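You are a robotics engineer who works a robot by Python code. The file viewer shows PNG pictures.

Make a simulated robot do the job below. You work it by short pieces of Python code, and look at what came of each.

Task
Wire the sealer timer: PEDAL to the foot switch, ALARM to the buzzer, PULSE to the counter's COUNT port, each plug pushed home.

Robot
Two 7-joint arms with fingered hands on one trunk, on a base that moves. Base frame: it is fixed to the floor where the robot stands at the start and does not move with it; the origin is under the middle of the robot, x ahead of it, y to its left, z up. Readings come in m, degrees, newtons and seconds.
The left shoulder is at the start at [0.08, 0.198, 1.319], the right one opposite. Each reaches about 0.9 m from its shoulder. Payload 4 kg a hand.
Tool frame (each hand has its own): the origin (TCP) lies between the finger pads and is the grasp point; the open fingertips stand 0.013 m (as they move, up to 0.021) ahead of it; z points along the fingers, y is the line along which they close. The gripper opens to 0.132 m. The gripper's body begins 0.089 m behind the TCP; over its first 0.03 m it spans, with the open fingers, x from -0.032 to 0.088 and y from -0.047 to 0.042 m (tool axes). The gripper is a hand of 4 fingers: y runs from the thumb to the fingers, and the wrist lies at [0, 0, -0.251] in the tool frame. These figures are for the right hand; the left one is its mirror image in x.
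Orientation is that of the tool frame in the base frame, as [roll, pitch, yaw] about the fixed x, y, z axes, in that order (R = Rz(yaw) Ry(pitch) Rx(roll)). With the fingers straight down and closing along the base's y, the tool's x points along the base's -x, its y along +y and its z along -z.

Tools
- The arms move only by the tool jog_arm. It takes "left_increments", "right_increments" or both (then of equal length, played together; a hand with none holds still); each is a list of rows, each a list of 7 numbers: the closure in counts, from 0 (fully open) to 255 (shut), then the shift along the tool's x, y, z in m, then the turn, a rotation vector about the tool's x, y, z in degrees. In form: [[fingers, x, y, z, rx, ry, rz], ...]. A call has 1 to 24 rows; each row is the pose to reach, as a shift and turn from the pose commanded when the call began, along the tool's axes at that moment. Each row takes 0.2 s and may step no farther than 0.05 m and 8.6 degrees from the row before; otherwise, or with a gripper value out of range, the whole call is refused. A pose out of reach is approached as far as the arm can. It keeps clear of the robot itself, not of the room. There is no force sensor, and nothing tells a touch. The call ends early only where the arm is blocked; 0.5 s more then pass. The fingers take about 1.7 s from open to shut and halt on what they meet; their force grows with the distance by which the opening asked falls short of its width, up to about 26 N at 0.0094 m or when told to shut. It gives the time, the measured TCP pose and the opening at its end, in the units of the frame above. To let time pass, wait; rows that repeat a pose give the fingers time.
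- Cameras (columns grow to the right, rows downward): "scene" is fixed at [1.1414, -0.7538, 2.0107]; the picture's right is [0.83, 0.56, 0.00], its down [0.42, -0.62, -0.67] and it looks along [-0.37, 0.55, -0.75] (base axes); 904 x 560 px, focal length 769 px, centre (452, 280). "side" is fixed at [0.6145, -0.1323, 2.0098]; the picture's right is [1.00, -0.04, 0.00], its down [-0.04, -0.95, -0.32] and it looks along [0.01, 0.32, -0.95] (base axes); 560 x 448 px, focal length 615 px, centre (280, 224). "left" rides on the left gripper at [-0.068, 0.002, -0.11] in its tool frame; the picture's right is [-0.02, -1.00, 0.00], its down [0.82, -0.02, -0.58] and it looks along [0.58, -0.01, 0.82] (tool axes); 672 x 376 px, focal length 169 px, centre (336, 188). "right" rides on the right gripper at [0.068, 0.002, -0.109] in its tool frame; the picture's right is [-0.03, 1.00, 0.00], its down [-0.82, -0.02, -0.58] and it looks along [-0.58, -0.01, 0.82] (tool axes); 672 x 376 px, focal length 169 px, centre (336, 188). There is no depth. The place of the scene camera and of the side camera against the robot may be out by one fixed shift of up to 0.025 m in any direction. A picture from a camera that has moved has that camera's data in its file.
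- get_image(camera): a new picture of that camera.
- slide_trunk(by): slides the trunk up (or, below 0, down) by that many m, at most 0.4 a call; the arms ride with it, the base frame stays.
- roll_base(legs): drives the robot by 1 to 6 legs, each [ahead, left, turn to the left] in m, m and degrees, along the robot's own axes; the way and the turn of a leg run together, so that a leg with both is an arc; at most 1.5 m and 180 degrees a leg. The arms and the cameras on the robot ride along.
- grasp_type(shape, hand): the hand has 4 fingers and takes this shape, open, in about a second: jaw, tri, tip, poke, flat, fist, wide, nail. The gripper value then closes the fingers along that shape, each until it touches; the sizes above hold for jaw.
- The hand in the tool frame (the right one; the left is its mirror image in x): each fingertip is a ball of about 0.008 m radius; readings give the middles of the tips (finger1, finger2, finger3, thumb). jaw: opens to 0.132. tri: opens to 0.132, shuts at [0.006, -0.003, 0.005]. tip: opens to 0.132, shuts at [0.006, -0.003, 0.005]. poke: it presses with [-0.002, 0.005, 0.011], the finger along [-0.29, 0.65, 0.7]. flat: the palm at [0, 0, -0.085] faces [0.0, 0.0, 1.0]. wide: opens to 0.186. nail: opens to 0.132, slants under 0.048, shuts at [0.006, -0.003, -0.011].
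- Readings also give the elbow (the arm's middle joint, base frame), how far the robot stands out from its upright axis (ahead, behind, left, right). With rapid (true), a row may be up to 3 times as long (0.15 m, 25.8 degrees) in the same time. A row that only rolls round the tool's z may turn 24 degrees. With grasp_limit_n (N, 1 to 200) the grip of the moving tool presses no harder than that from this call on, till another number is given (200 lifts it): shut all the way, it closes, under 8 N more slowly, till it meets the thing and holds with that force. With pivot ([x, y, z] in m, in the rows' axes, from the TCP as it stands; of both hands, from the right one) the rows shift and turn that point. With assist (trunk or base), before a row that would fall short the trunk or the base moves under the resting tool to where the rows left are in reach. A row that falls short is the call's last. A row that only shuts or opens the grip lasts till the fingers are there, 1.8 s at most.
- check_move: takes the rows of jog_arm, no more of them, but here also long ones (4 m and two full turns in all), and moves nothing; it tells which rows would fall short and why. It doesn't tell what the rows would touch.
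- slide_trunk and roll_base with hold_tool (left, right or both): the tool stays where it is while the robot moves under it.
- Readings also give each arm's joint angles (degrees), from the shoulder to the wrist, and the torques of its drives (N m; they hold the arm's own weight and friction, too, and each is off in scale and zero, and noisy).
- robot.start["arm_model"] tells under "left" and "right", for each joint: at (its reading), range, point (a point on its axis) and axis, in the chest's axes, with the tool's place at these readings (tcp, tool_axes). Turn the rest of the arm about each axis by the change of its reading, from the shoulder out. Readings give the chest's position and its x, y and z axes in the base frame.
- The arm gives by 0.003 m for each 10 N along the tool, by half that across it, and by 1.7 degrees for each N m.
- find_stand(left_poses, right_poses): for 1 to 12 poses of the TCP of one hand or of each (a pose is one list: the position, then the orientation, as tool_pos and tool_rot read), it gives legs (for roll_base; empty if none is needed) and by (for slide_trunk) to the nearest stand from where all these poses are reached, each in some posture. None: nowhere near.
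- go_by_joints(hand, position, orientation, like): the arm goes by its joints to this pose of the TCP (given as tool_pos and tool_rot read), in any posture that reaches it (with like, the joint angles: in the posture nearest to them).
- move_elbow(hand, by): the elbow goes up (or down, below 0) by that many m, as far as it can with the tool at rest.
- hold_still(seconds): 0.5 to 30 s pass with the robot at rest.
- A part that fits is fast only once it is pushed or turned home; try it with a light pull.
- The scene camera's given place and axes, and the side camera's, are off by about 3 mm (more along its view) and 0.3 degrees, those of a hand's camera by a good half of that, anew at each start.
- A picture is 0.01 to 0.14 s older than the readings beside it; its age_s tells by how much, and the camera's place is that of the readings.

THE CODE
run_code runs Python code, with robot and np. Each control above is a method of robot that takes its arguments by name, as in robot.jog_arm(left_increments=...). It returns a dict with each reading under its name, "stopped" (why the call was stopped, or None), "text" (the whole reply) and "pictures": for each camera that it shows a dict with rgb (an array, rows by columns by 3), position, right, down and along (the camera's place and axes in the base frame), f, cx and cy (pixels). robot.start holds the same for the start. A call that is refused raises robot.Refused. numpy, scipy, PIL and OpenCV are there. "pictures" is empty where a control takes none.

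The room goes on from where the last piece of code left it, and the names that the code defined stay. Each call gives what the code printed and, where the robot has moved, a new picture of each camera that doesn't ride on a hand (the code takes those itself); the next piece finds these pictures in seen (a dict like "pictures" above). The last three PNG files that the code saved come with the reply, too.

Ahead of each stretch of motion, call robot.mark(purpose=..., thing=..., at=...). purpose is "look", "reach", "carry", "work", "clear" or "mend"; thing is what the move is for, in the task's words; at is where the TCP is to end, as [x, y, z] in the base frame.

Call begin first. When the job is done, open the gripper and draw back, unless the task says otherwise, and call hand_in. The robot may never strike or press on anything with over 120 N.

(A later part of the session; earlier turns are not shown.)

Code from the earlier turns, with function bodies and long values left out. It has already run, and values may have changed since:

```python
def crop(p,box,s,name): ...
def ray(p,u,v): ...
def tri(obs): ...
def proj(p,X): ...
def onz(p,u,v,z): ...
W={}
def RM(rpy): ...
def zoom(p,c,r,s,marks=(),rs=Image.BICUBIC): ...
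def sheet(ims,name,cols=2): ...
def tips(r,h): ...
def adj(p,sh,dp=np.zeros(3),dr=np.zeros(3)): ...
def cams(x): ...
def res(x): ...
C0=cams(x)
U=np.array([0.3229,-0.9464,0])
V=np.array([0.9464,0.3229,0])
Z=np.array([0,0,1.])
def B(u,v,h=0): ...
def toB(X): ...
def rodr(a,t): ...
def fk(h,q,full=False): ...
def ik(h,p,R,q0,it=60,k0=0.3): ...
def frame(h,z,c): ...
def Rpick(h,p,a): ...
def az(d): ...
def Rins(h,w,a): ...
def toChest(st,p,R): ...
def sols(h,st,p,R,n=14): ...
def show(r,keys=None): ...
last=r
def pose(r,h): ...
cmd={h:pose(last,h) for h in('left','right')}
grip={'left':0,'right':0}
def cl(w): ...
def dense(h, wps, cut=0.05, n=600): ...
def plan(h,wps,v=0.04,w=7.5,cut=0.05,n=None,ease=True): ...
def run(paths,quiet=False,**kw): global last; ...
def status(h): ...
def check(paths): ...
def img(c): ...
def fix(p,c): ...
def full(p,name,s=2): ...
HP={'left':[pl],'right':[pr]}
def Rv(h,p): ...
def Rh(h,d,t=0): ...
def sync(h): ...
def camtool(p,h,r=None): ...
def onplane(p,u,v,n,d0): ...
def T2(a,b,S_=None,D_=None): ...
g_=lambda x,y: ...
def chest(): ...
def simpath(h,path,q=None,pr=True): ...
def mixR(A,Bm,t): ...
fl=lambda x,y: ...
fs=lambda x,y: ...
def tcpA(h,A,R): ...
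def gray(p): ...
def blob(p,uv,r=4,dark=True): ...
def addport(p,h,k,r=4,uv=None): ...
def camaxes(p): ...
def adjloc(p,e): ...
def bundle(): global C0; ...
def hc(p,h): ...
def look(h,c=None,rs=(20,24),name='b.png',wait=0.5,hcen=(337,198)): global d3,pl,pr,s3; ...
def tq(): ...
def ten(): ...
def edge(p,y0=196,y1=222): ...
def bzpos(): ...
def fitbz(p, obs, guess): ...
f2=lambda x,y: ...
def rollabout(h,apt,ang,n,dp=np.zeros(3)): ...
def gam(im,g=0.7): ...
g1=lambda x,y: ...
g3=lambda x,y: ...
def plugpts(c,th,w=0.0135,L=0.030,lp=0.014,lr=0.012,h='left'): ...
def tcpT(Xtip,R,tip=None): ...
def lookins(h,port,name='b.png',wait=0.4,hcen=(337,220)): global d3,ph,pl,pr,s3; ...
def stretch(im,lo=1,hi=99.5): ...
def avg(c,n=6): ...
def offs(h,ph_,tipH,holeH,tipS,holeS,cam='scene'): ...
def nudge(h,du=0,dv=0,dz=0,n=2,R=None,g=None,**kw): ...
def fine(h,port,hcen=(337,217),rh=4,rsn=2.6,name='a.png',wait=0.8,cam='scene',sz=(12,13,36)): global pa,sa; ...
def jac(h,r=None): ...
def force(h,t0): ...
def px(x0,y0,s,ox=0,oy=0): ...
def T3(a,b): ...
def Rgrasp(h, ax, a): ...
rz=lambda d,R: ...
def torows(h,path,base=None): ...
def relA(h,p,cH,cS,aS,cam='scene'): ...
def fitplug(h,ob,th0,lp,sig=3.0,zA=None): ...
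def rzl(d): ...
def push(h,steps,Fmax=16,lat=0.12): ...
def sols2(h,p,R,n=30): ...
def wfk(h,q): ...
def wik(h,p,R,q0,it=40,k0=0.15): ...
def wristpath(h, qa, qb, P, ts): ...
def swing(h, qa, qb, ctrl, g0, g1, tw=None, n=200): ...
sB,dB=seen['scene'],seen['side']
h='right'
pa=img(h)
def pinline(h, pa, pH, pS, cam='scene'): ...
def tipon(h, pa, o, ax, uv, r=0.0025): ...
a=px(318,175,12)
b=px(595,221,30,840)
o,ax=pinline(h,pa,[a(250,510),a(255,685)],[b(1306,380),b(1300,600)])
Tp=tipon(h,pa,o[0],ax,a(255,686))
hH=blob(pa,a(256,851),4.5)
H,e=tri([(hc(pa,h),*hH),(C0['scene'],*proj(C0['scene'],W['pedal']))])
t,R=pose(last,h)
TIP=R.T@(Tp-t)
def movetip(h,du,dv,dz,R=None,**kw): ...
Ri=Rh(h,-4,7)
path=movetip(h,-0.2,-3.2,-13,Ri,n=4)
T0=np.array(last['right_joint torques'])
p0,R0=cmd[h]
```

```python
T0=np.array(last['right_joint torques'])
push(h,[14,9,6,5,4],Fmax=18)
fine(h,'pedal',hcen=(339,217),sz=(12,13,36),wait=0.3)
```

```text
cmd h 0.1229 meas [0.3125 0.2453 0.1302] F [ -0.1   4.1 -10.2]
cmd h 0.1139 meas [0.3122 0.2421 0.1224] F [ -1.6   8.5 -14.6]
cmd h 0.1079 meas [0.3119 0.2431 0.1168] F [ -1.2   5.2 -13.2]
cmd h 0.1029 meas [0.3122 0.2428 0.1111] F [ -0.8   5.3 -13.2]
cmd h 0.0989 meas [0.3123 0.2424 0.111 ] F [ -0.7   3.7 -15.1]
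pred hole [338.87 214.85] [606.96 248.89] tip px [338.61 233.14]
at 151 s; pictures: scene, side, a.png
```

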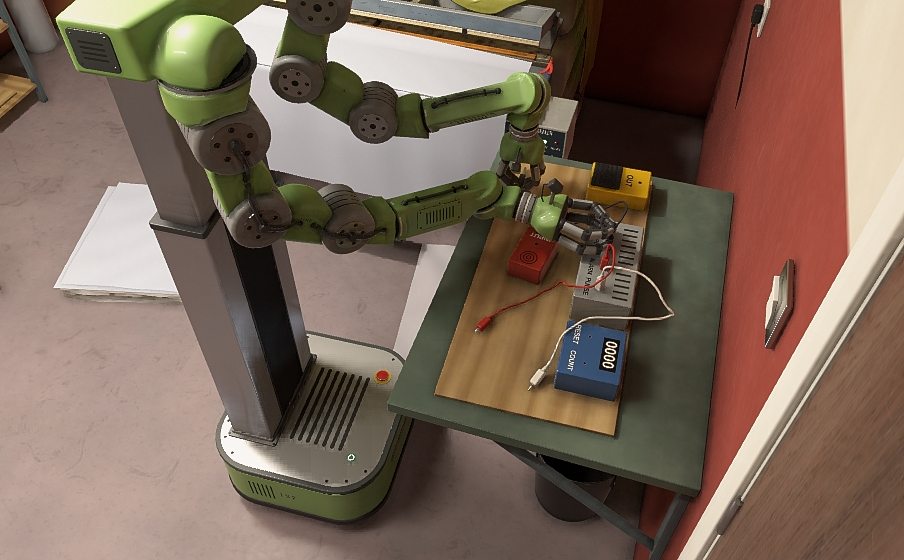

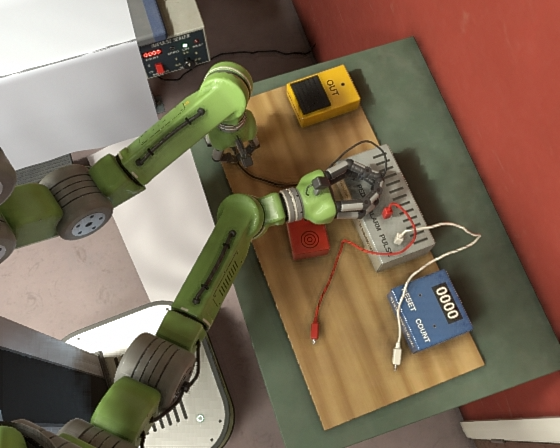

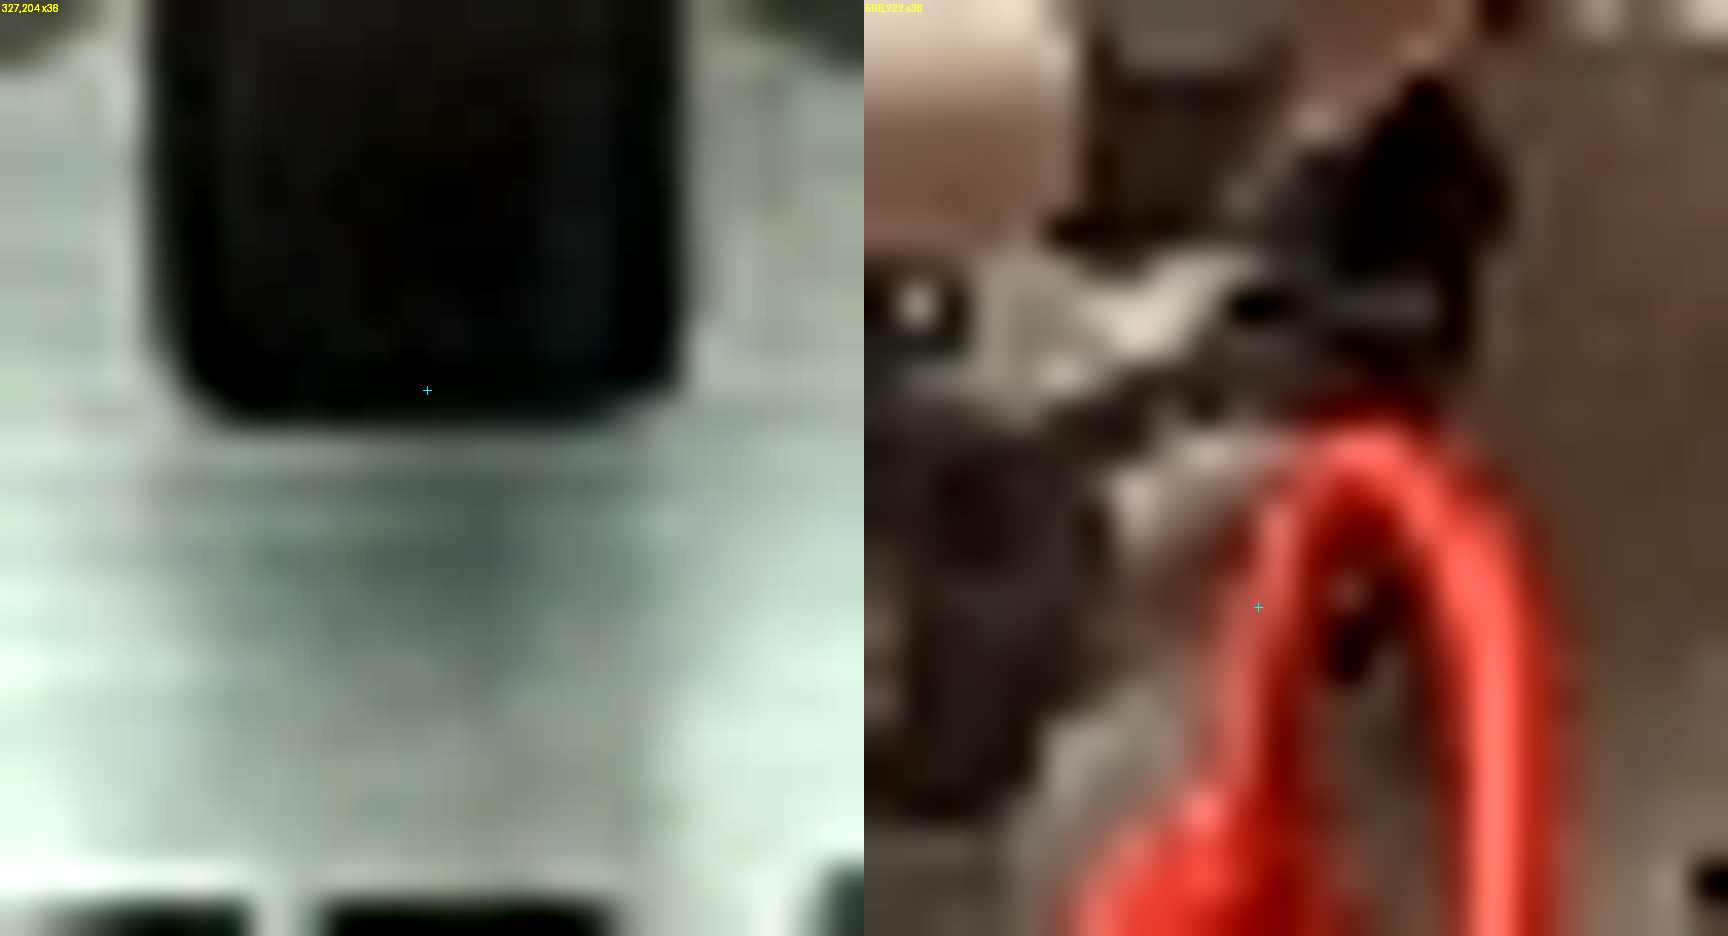

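```python
hp=HP['right']
ims=[]
for q in (hp[-4],hp[-2],hp[-1]):
    qq=hc(q,h);c=proj(qq,W['pedal']);print(np.round(c,2),np.round(toB(q['position']),4))
    ims.append(stretch(zoom(q,c+np.array([0,4]),(22,26),14,[c]),1))
sheet(ims,'a.png',3)
```

```text
[339.41 247.6 ] [0.3068 0.1303 0.2279]
[339.09 231.37] [0.3081 0.1455 0.219 ]
[338.87 214.85] [0.3084 0.1428 0.1931]
at 151 s; pictures: a.png
```

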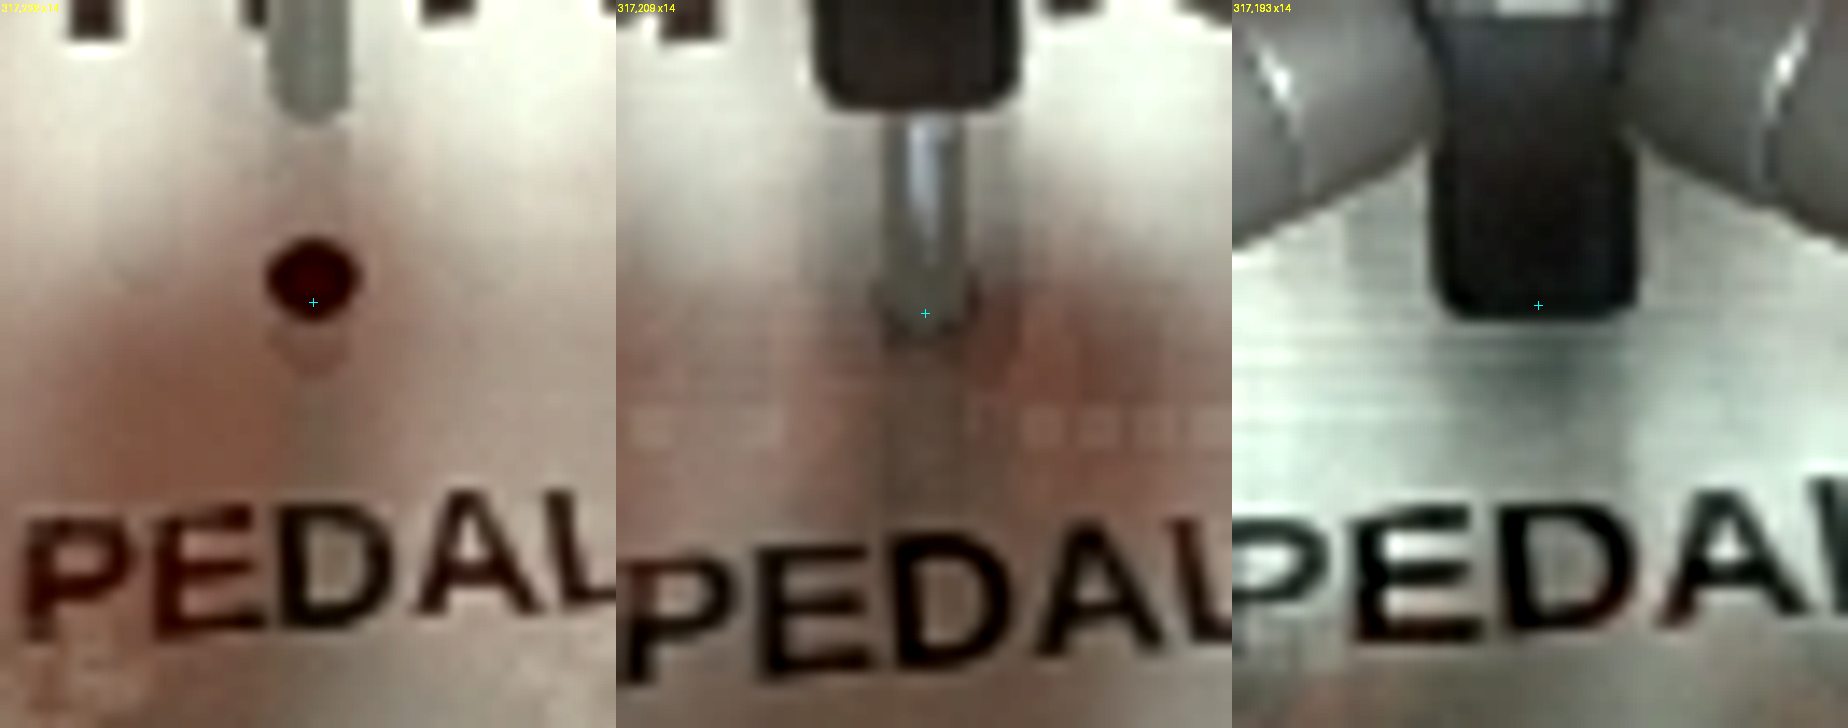

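```python
push(h,[6,6],Fmax=22)
fine(h,'pedal',hcen=(339,217),sz=(12,13,36),wait=0.5)
c=proj(C0['side'],W['aux']);s_old=sB;d_old=dB;d3=img('side');s3=img('scene')
for nm,po,pn,cam in (('side',d_old,d3,'side'),('scene',s_old,s3,'scene')):
    c=proj(C0[cam],B(0.43,0.29,0.071));x,y=int(c[0]),int(c[1])
    import cv2
    A_=gray(po)[y-16:y+16,x-16:x+16].astype(np.float32);B_=gray(pn)[y-16:y+16,x-16:x+16].astype(np.float32)
    print(nm,cv2.phaseCorrelate(A_,B_))
```

```text
cmd h 0.0929 meas [0.3116 0.2423 0.1096] F [ -2.4   2.  -24.9]
pred hole [338.9  212.76] [606.96 248.89] tip px [338.61 233.14]
side ((-0.04688849672711726, 0.13238199684635887), 0.9652841608040035)
scene ((0.005928806227867511, 0.06115424965715732), 0.9900291169760749)
at 151 s; pictures: scene, side, a.png
```

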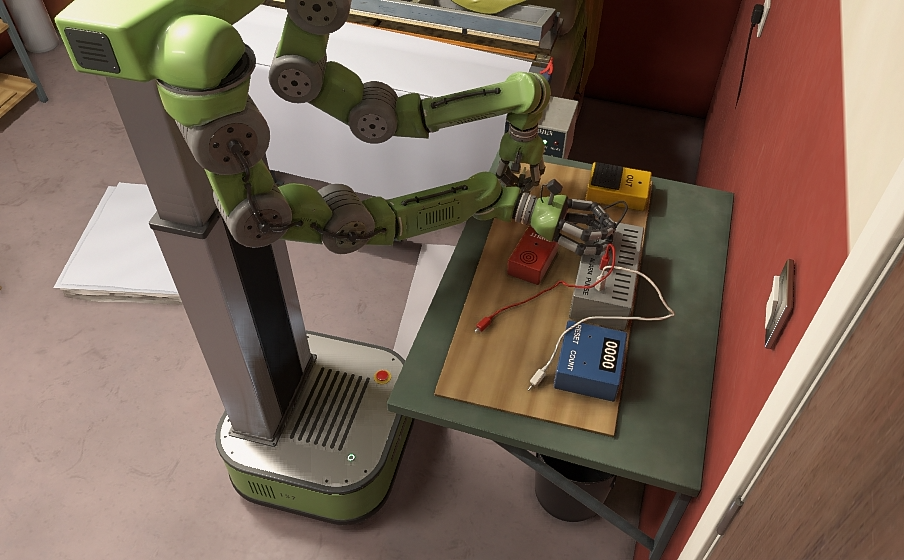

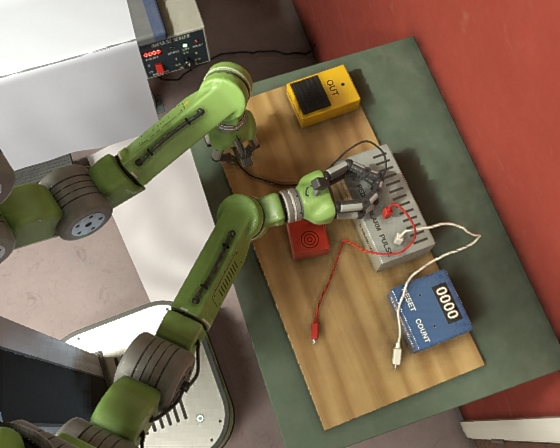

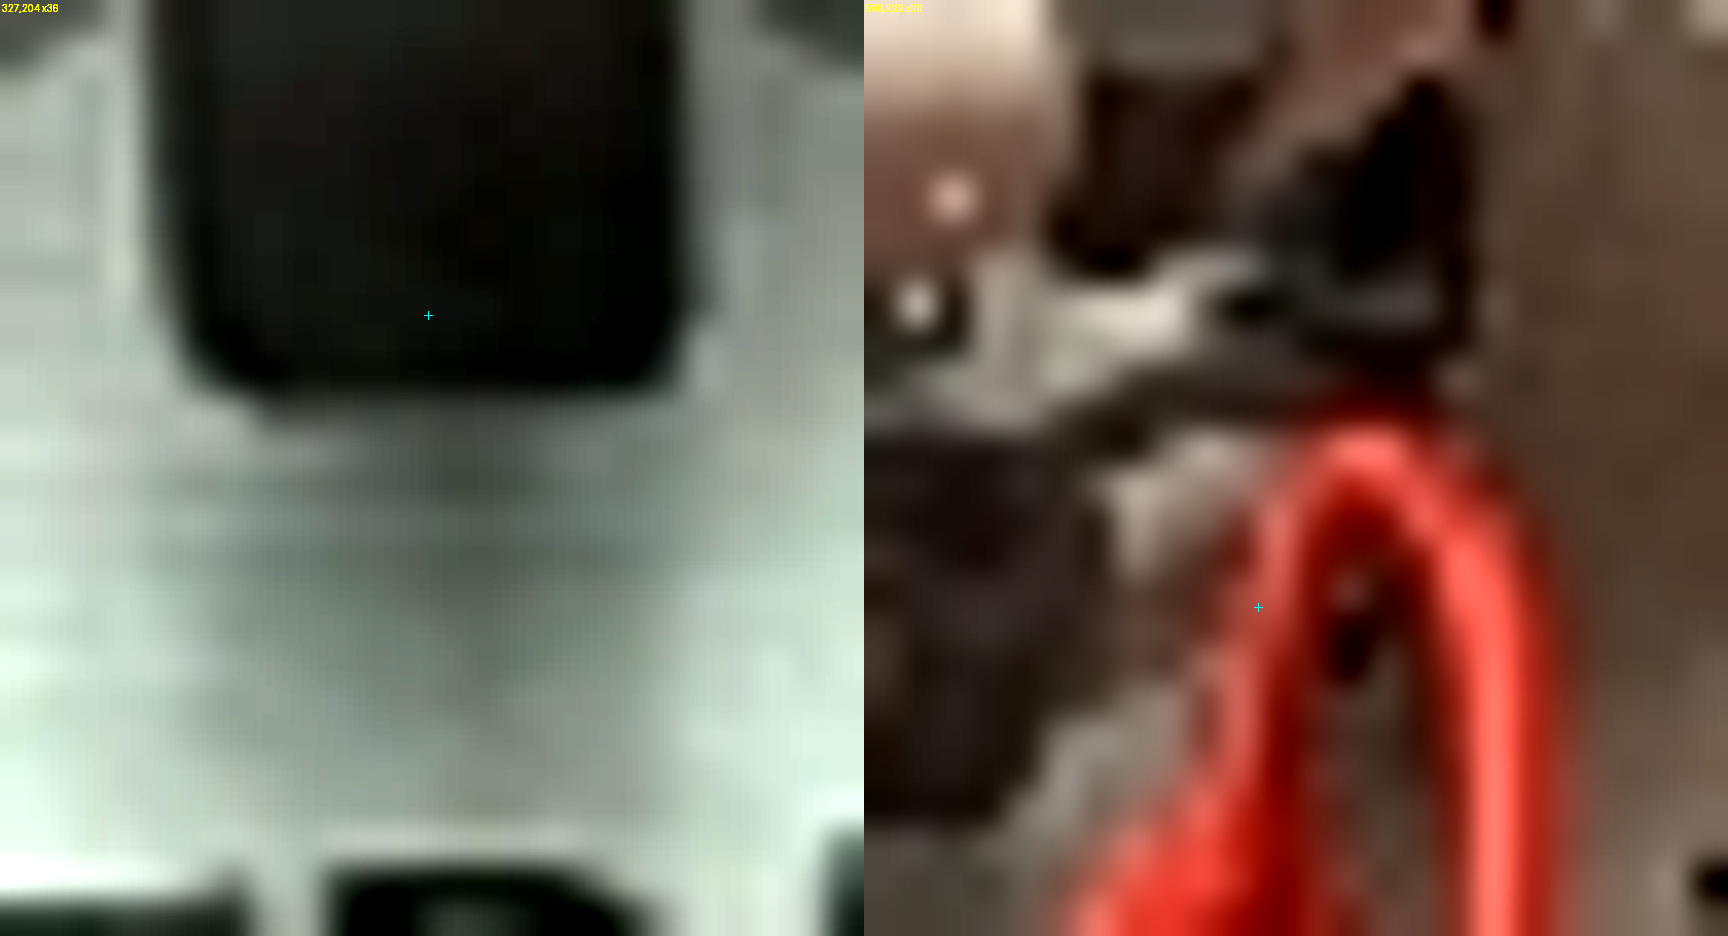

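```python
robot.mark(purpose='work',thing='black plug in PEDAL (light pull)',at=list(map(float,pose(last,h)[0])))
dz=(0.1175-toB(cmd[h][0])[2])*1e3
nudge(h,-1,1,dz,n=4);print(force(h,T0))
fine(h,'pedal',hcen=(339,217),sz=(12,16,28),wait=0.5)
```

```text
right t 152.6 B [0.3126 0.2431 0.1135] err mm(uvz) [-1.2 -0.8 -4. ] rot err [ 0.1 -0.2 -0. ] w 0.0101 q [-44.1, 2.6, 42.5, 39.0, 79.3, 56.1, -13.3]
[ 1.5  0.7 13.1]
pred hole [338.61 215.23] [606.96 248.89] tip px [338.61 233.14]
at 153 s; pictures: scene, side, a.png
```

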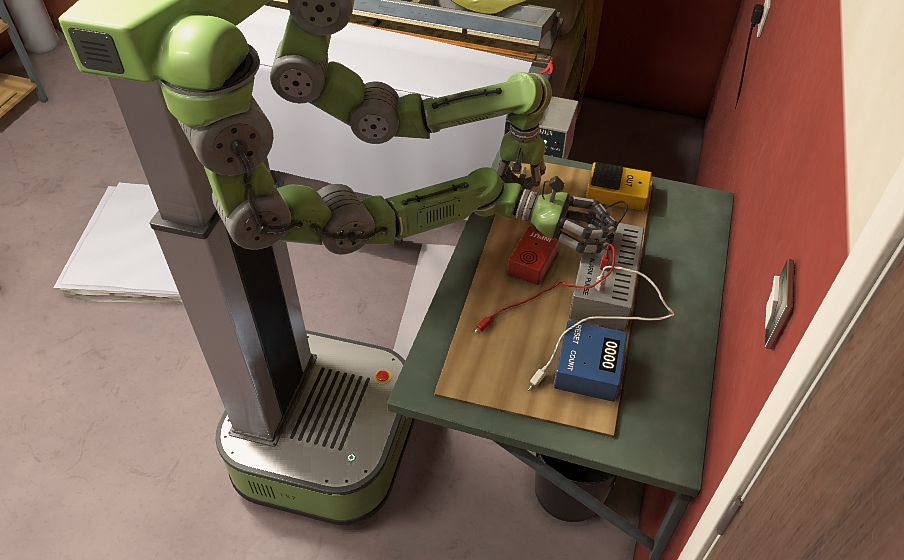

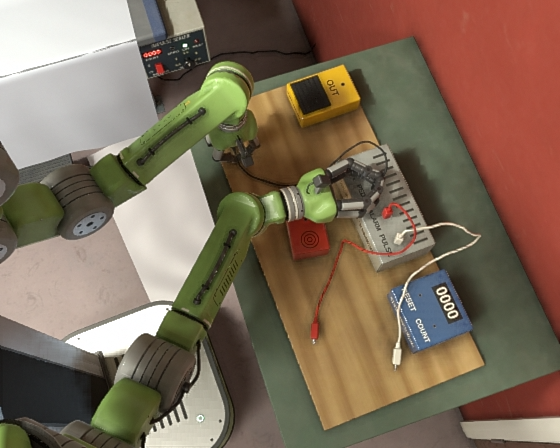

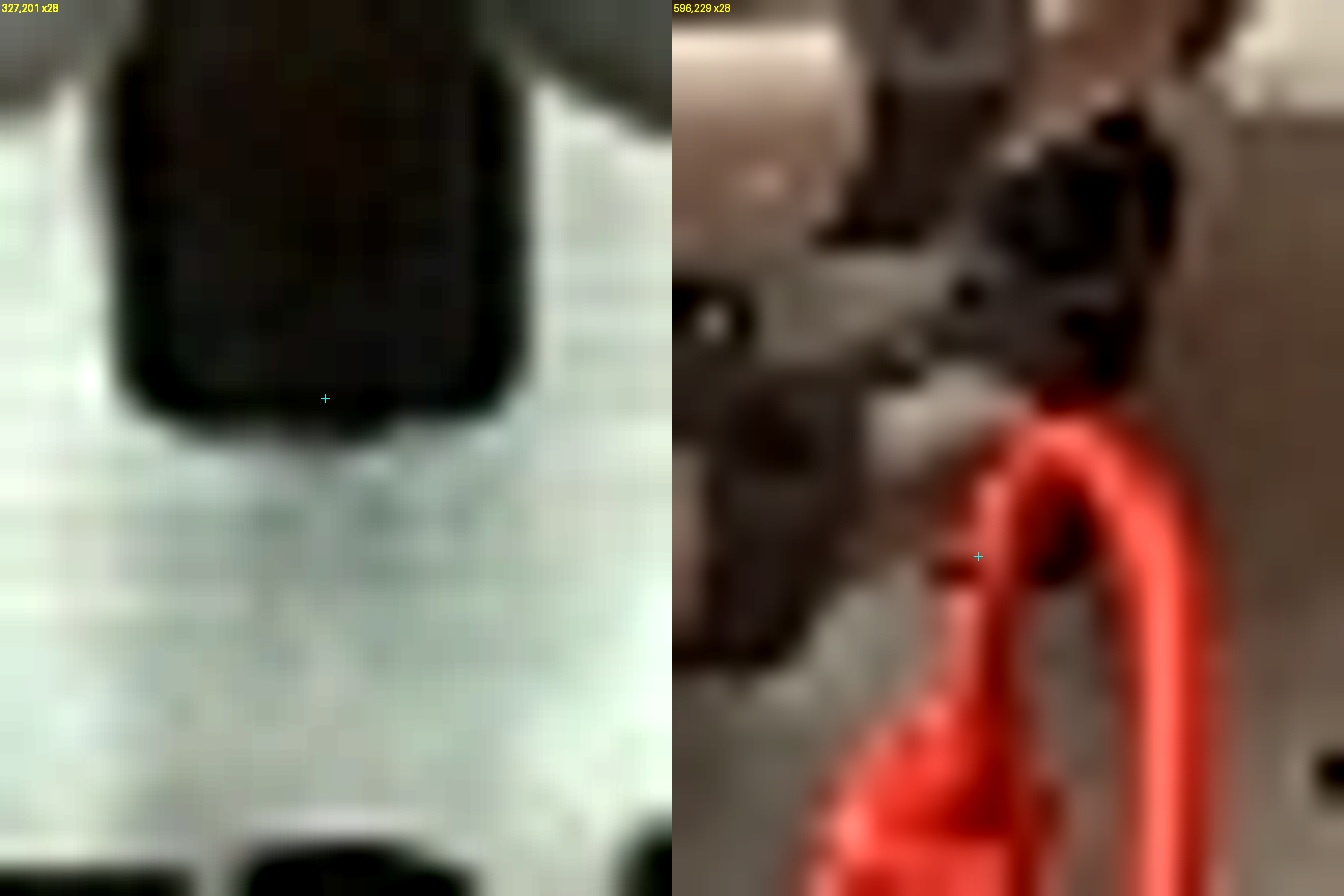

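```python
nudge(h,0,0,-5.5,n=2);print(force(h,T0))
fine(h,'pedal',hcen=(339,217),sz=(12,16,28),wait=0.8)
```

```text
right t 153.7 B [0.3117 0.2439 0.1158] err mm(uvz) [-2.2  0.1  3.8] rot err [0.2 0.3 0.2] w 0.0101 q [-44.1, 3.2, 41.8, 38.8, 78.5, 56.1, -12.4]
[-1.3  7.1  2.7]
pred hole [338.41 215.11] [606.96 248.89] tip px [338.61 233.14]
at 154 s; pictures: scene, side, a.png
```

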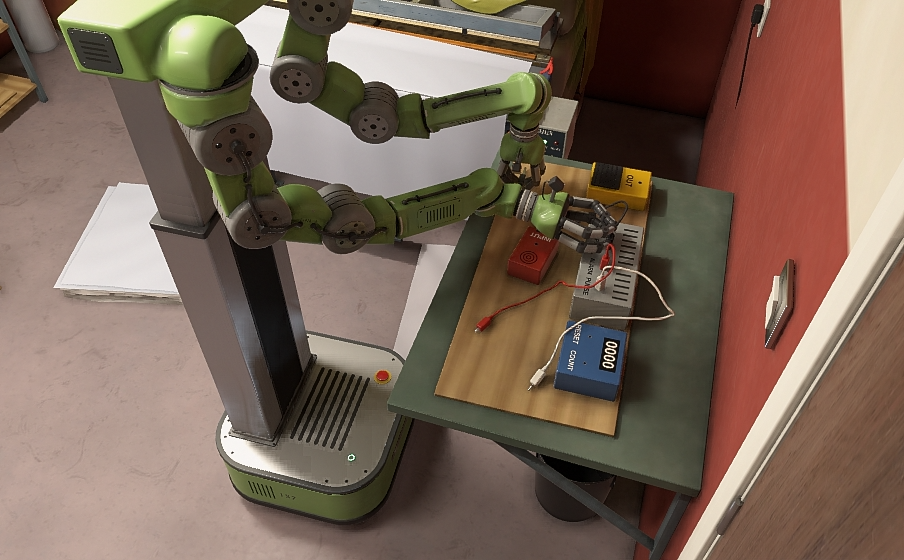

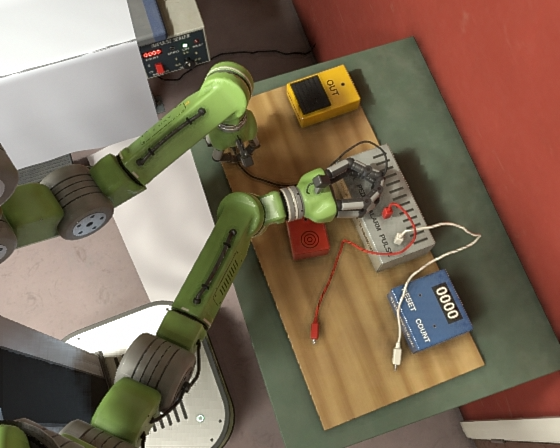

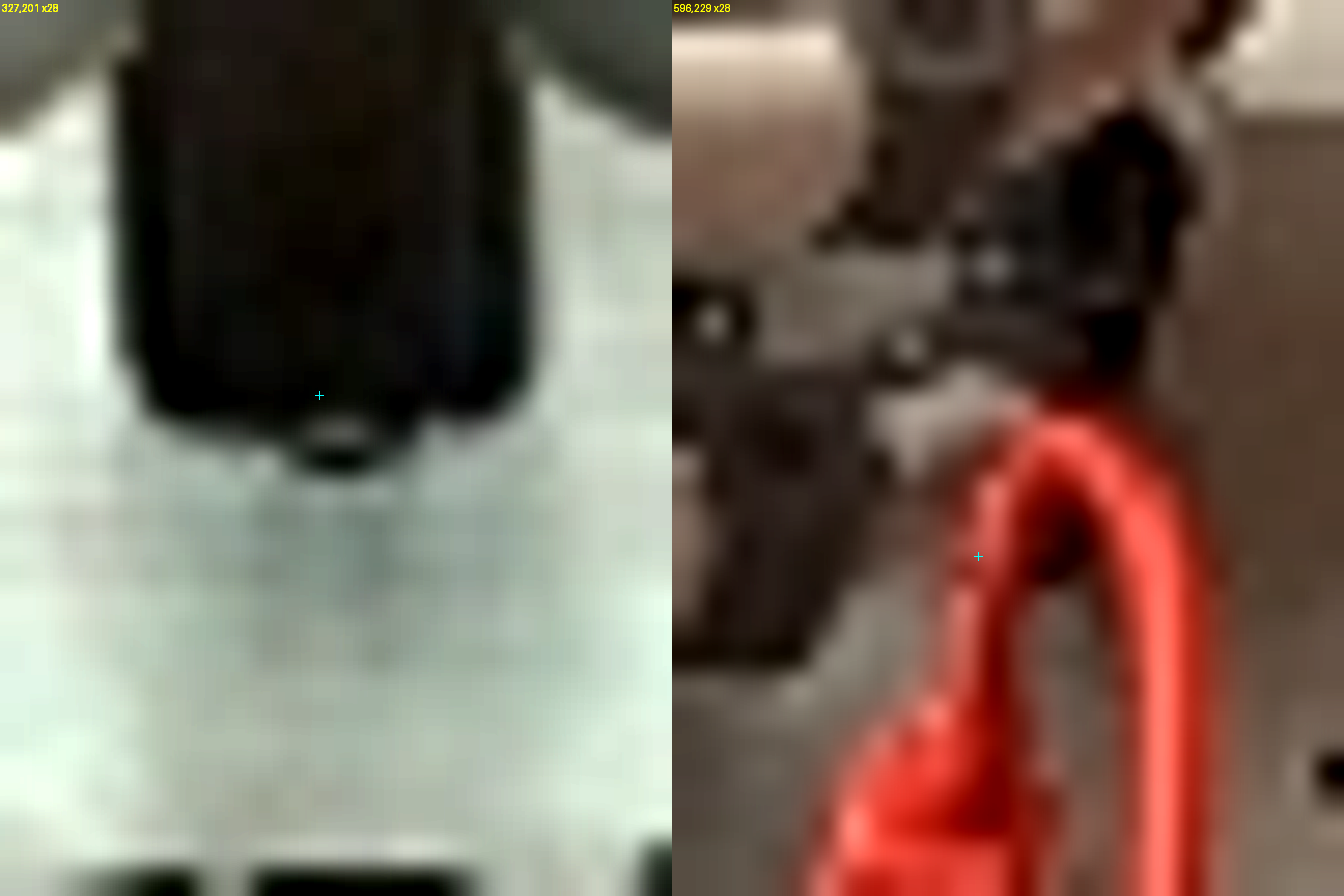

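```python
robot.mark(purpose='mend',thing='black plug freed from PEDAL by the pull: lift it clear',at=list(map(float,cmd[h][0]+0.036*Z)))
for dz in (14,11,10):
    nudge(h,0.3,0,dz,n=3,quiet=True);p,R=pose(last,h)
    print('cmd h',round(toB(cmd[h][0])[2],4),'meas',np.round(toB(p),4),'F',force(h,T0),'chest',last['chest position'])
fine(h,'pedal',hcen=(339,230),sz=(12,16,28),wait=0.8)
```

```text
cmd h 0.126 meas [0.3122 0.2439 0.1301] F [-0.5  3.5  3.4] chest [0.2243, -0.0156, 1.323]
cmd h 0.137 meas [0.313  0.2436 0.1382] F [ 0.6  0.3 -0.4] chest [0.2238, -0.0156, 1.3229]
cmd h 0.147 meas [0.315  0.2428 0.1477] F [-0.1  2.4 -0.7] chest [0.2238, -0.0157, 1.3229]
pred hole [338.11 234.17] [606.96 248.89] tip px [338.61 233.14]
at 157 s; pictures: scene, side, a.png
```

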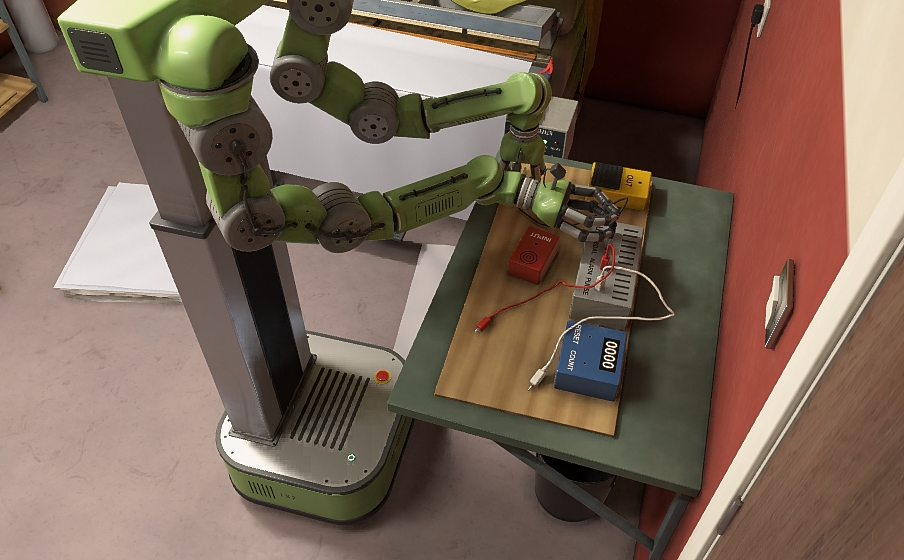

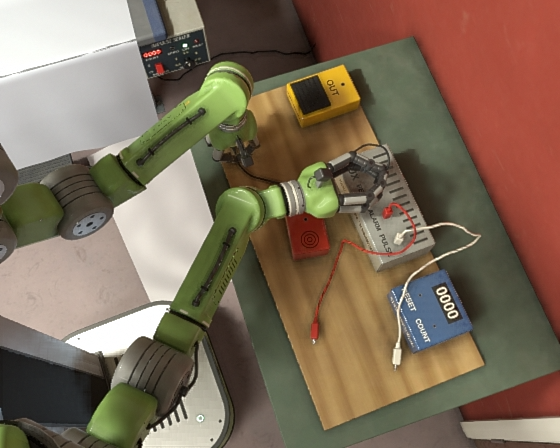

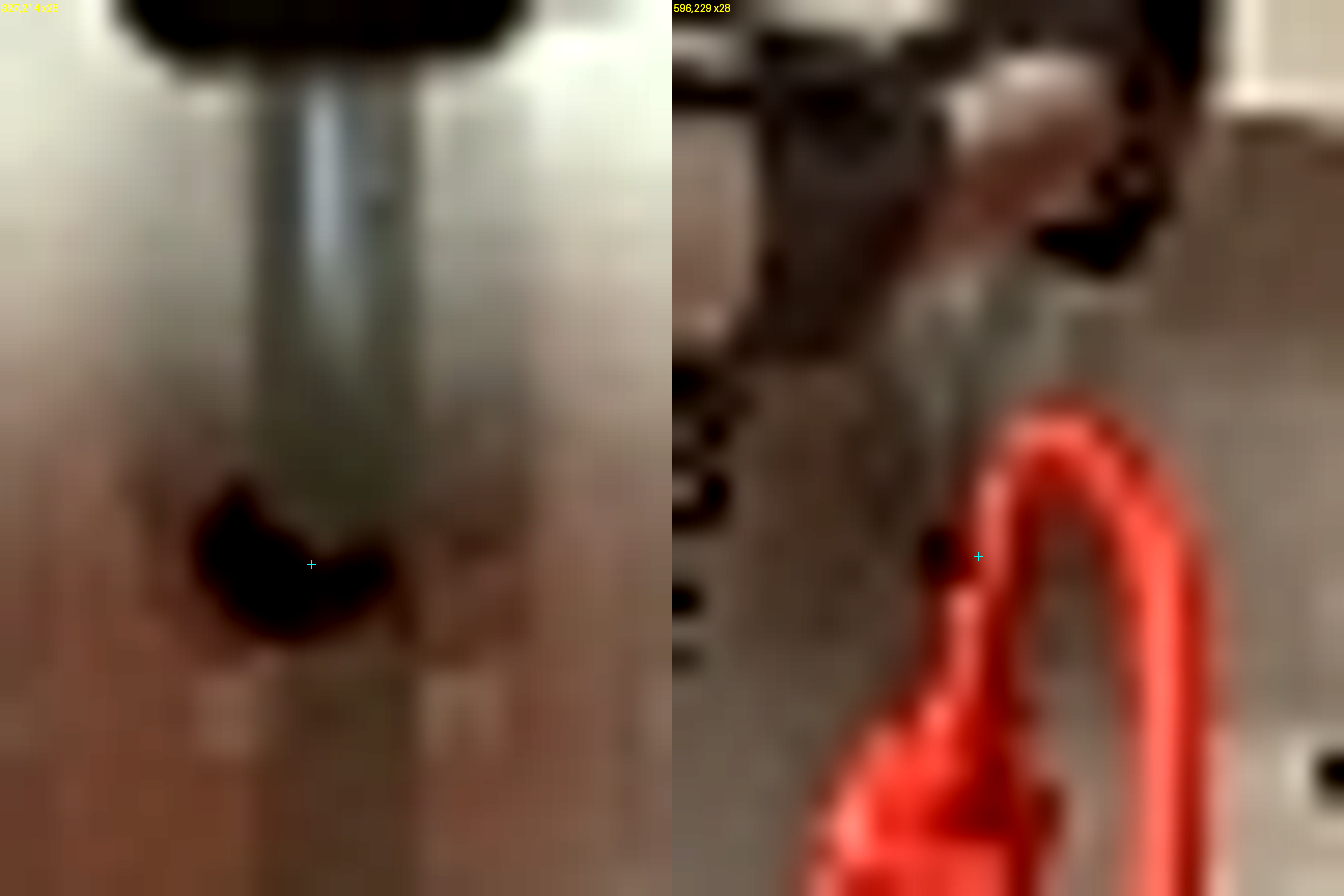

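```python
robot.mark(purpose='work',thing='black plug into PEDAL',at=list(map(float,cmd[h][0]-0.036*Z)))
p0,R0=cmd[h];d=1e-3*(-1.0*U+0.6*V)
run({h:[(p0+d-1e-3*z*Z,R0,255) for z in (1,3.5,7,10)]})
print(force(h,T0));T1=np.array(last['right_joint torques'])
if force(h,T0)[2]>-6:
    push(h,[14,9,5],Fmax=20)
fine(h,'pedal',hcen=(339,217),sz=(12,16,28),wait=0.5)
```

```text
right t 157.8 B [0.3127 0.2444 0.1377] err mm(uvz) [-1.1 -0.   0.7] rot err [0.1 0.  0.1] w 0.0101 q [-44.0, 0.9, 46.2, 40.3, 81.8, 56.4, -17.5]
[ 0.2  3.4 -0.7]
cmd h 0.123 meas [0.3124 0.2449 0.1268] F [-0.9  3.6 -6.7]
cmd h 0.114 meas [0.3111 0.2424 0.1214] F [ -2.    3.7 -11.8]
cmd h 0.109 meas [0.3124 0.2425 0.1164] F [ -2.1   3.3 -11.8]
pred hole [339.8  216.04] [606.96 248.89] tip px [338.61 233.14]
at 161 s; pictures: scene, side, a.png
```

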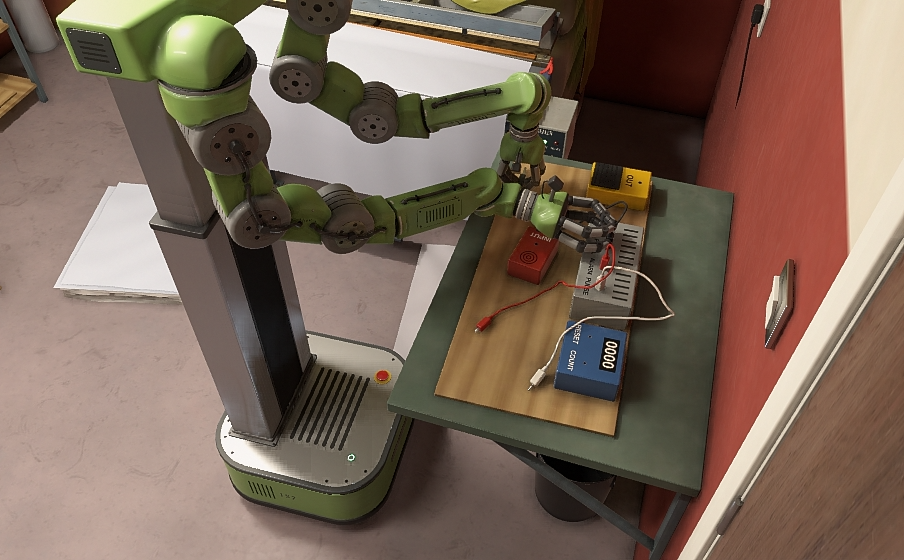

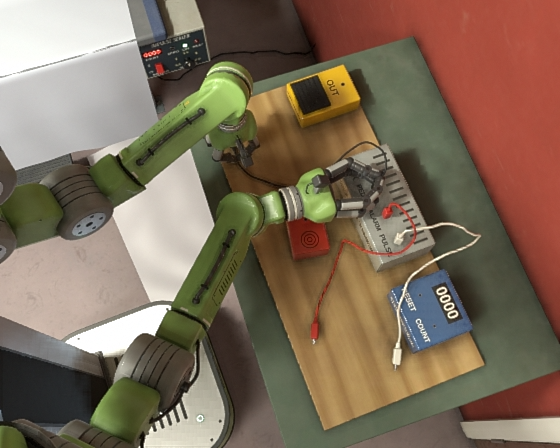

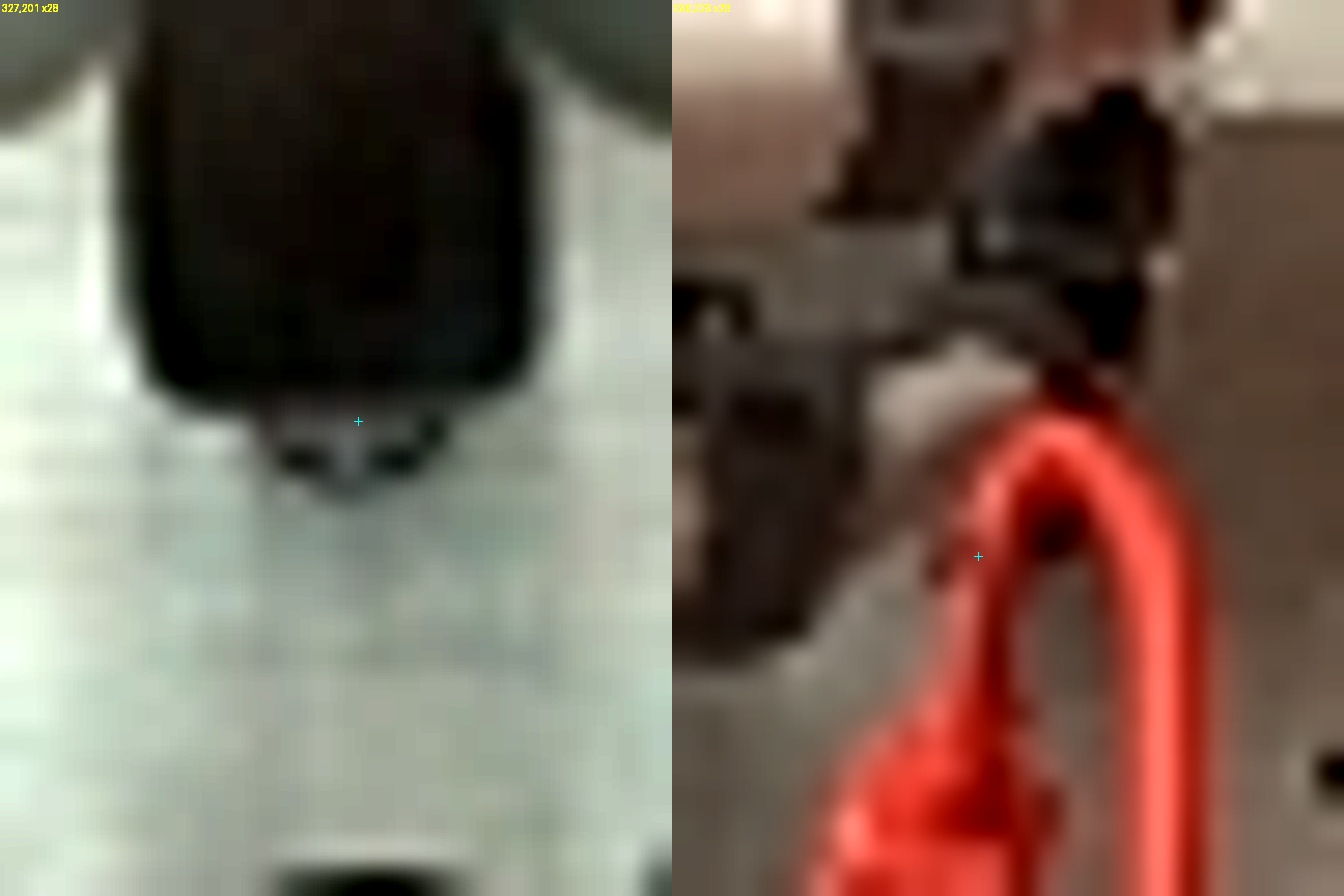

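```python
push(h,[7,5,5,3],Fmax=23)
fine(h,'pedal',hcen=(339,217),sz=(12,16,28),wait=0.5)
```

```text
cmd h 0.102 meas [0.3125 0.243  0.1101] F [ -2.    3.4 -13.5]
cmd h 0.097 meas [0.3114 0.2406 0.1108] F [ -2.2   4.1 -21.5]
cmd h 0.092 meas [0.3112 0.2403 0.1105] F [ -2.8   1.3 -26.2]
pred hole [339.4  212.25] [606.96 248.89] tip px [338.61 233.14]
at 163 s; pictures: scene, side, a.png
```

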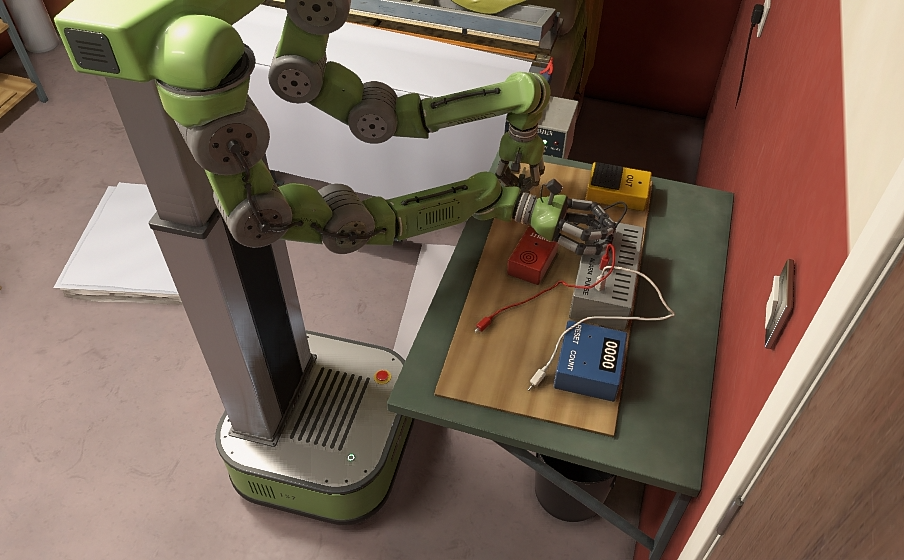

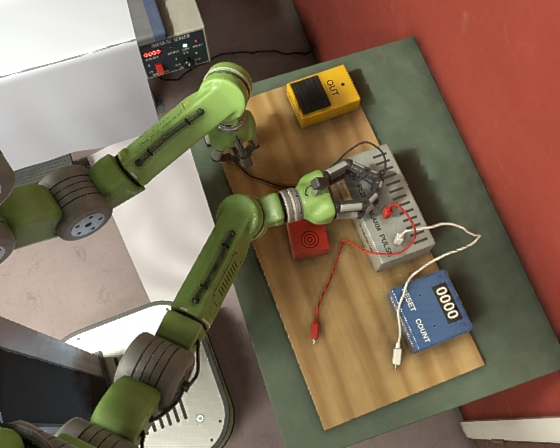

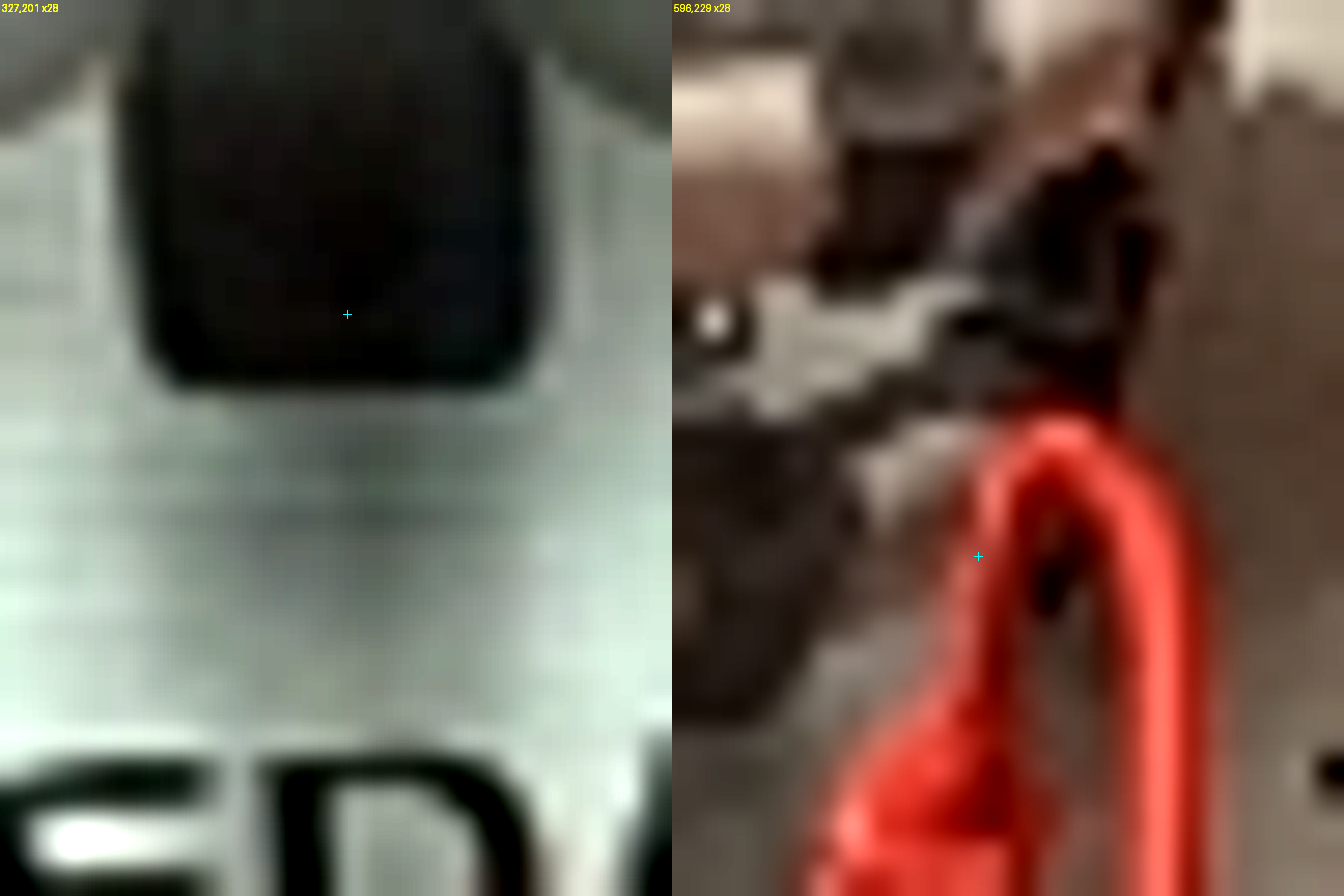

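```python
def pull(h,first,Fmax=3.0,step=2.0,nmax=5):
    nudge(h,0,0,first,n=3,quiet=True)
    for i in range(nmax):
        F=force(h,T0);p,R=pose(last,h)
        print('cmd h',round(toB(cmd[h][0])[2],4),'meas',np.round(toB(p),4),'F',F,'chest z',last['chest position'][2])
        if F[2]>Fmax or i==nmax-1: break
        nudge(h,0,0,float(np.clip((Fmax+0.8-F[2])/2.2,0.8,step*2)),n=2,quiet=True)
robot.mark(purpose='work',thing='black plug in PEDAL (light pull)',at=list(map(float,pose(last,h)[0])))
pull(h,12.5,nmax=4)
fine(h,'pedal',hcen=(339,217),sz=(12,16,28),wait=0.8)
```

```text
cmd h 0.1045 meas [0.312  0.241  0.1114] F [-0.1 -0.7 -8.5] chest z 1.3224
cmd h 0.1085 meas [0.312  0.242  0.1115] F [ 1.9 -2.6 -1.9] chest z 1.3222
cmd h 0.1111 meas [0.3124 0.2418 0.1117] F [ 3.7 -3.8  1.9] chest z 1.322
cmd h 0.112 meas [0.3124 0.2419 0.1118] F [2.8 1.1 0.9] chest z 1.3221
pred hole [338.02 212.04] [606.96 248.89] tip px [338.61 233.14]
at 166 s; pictures: scene, side, a.png
```

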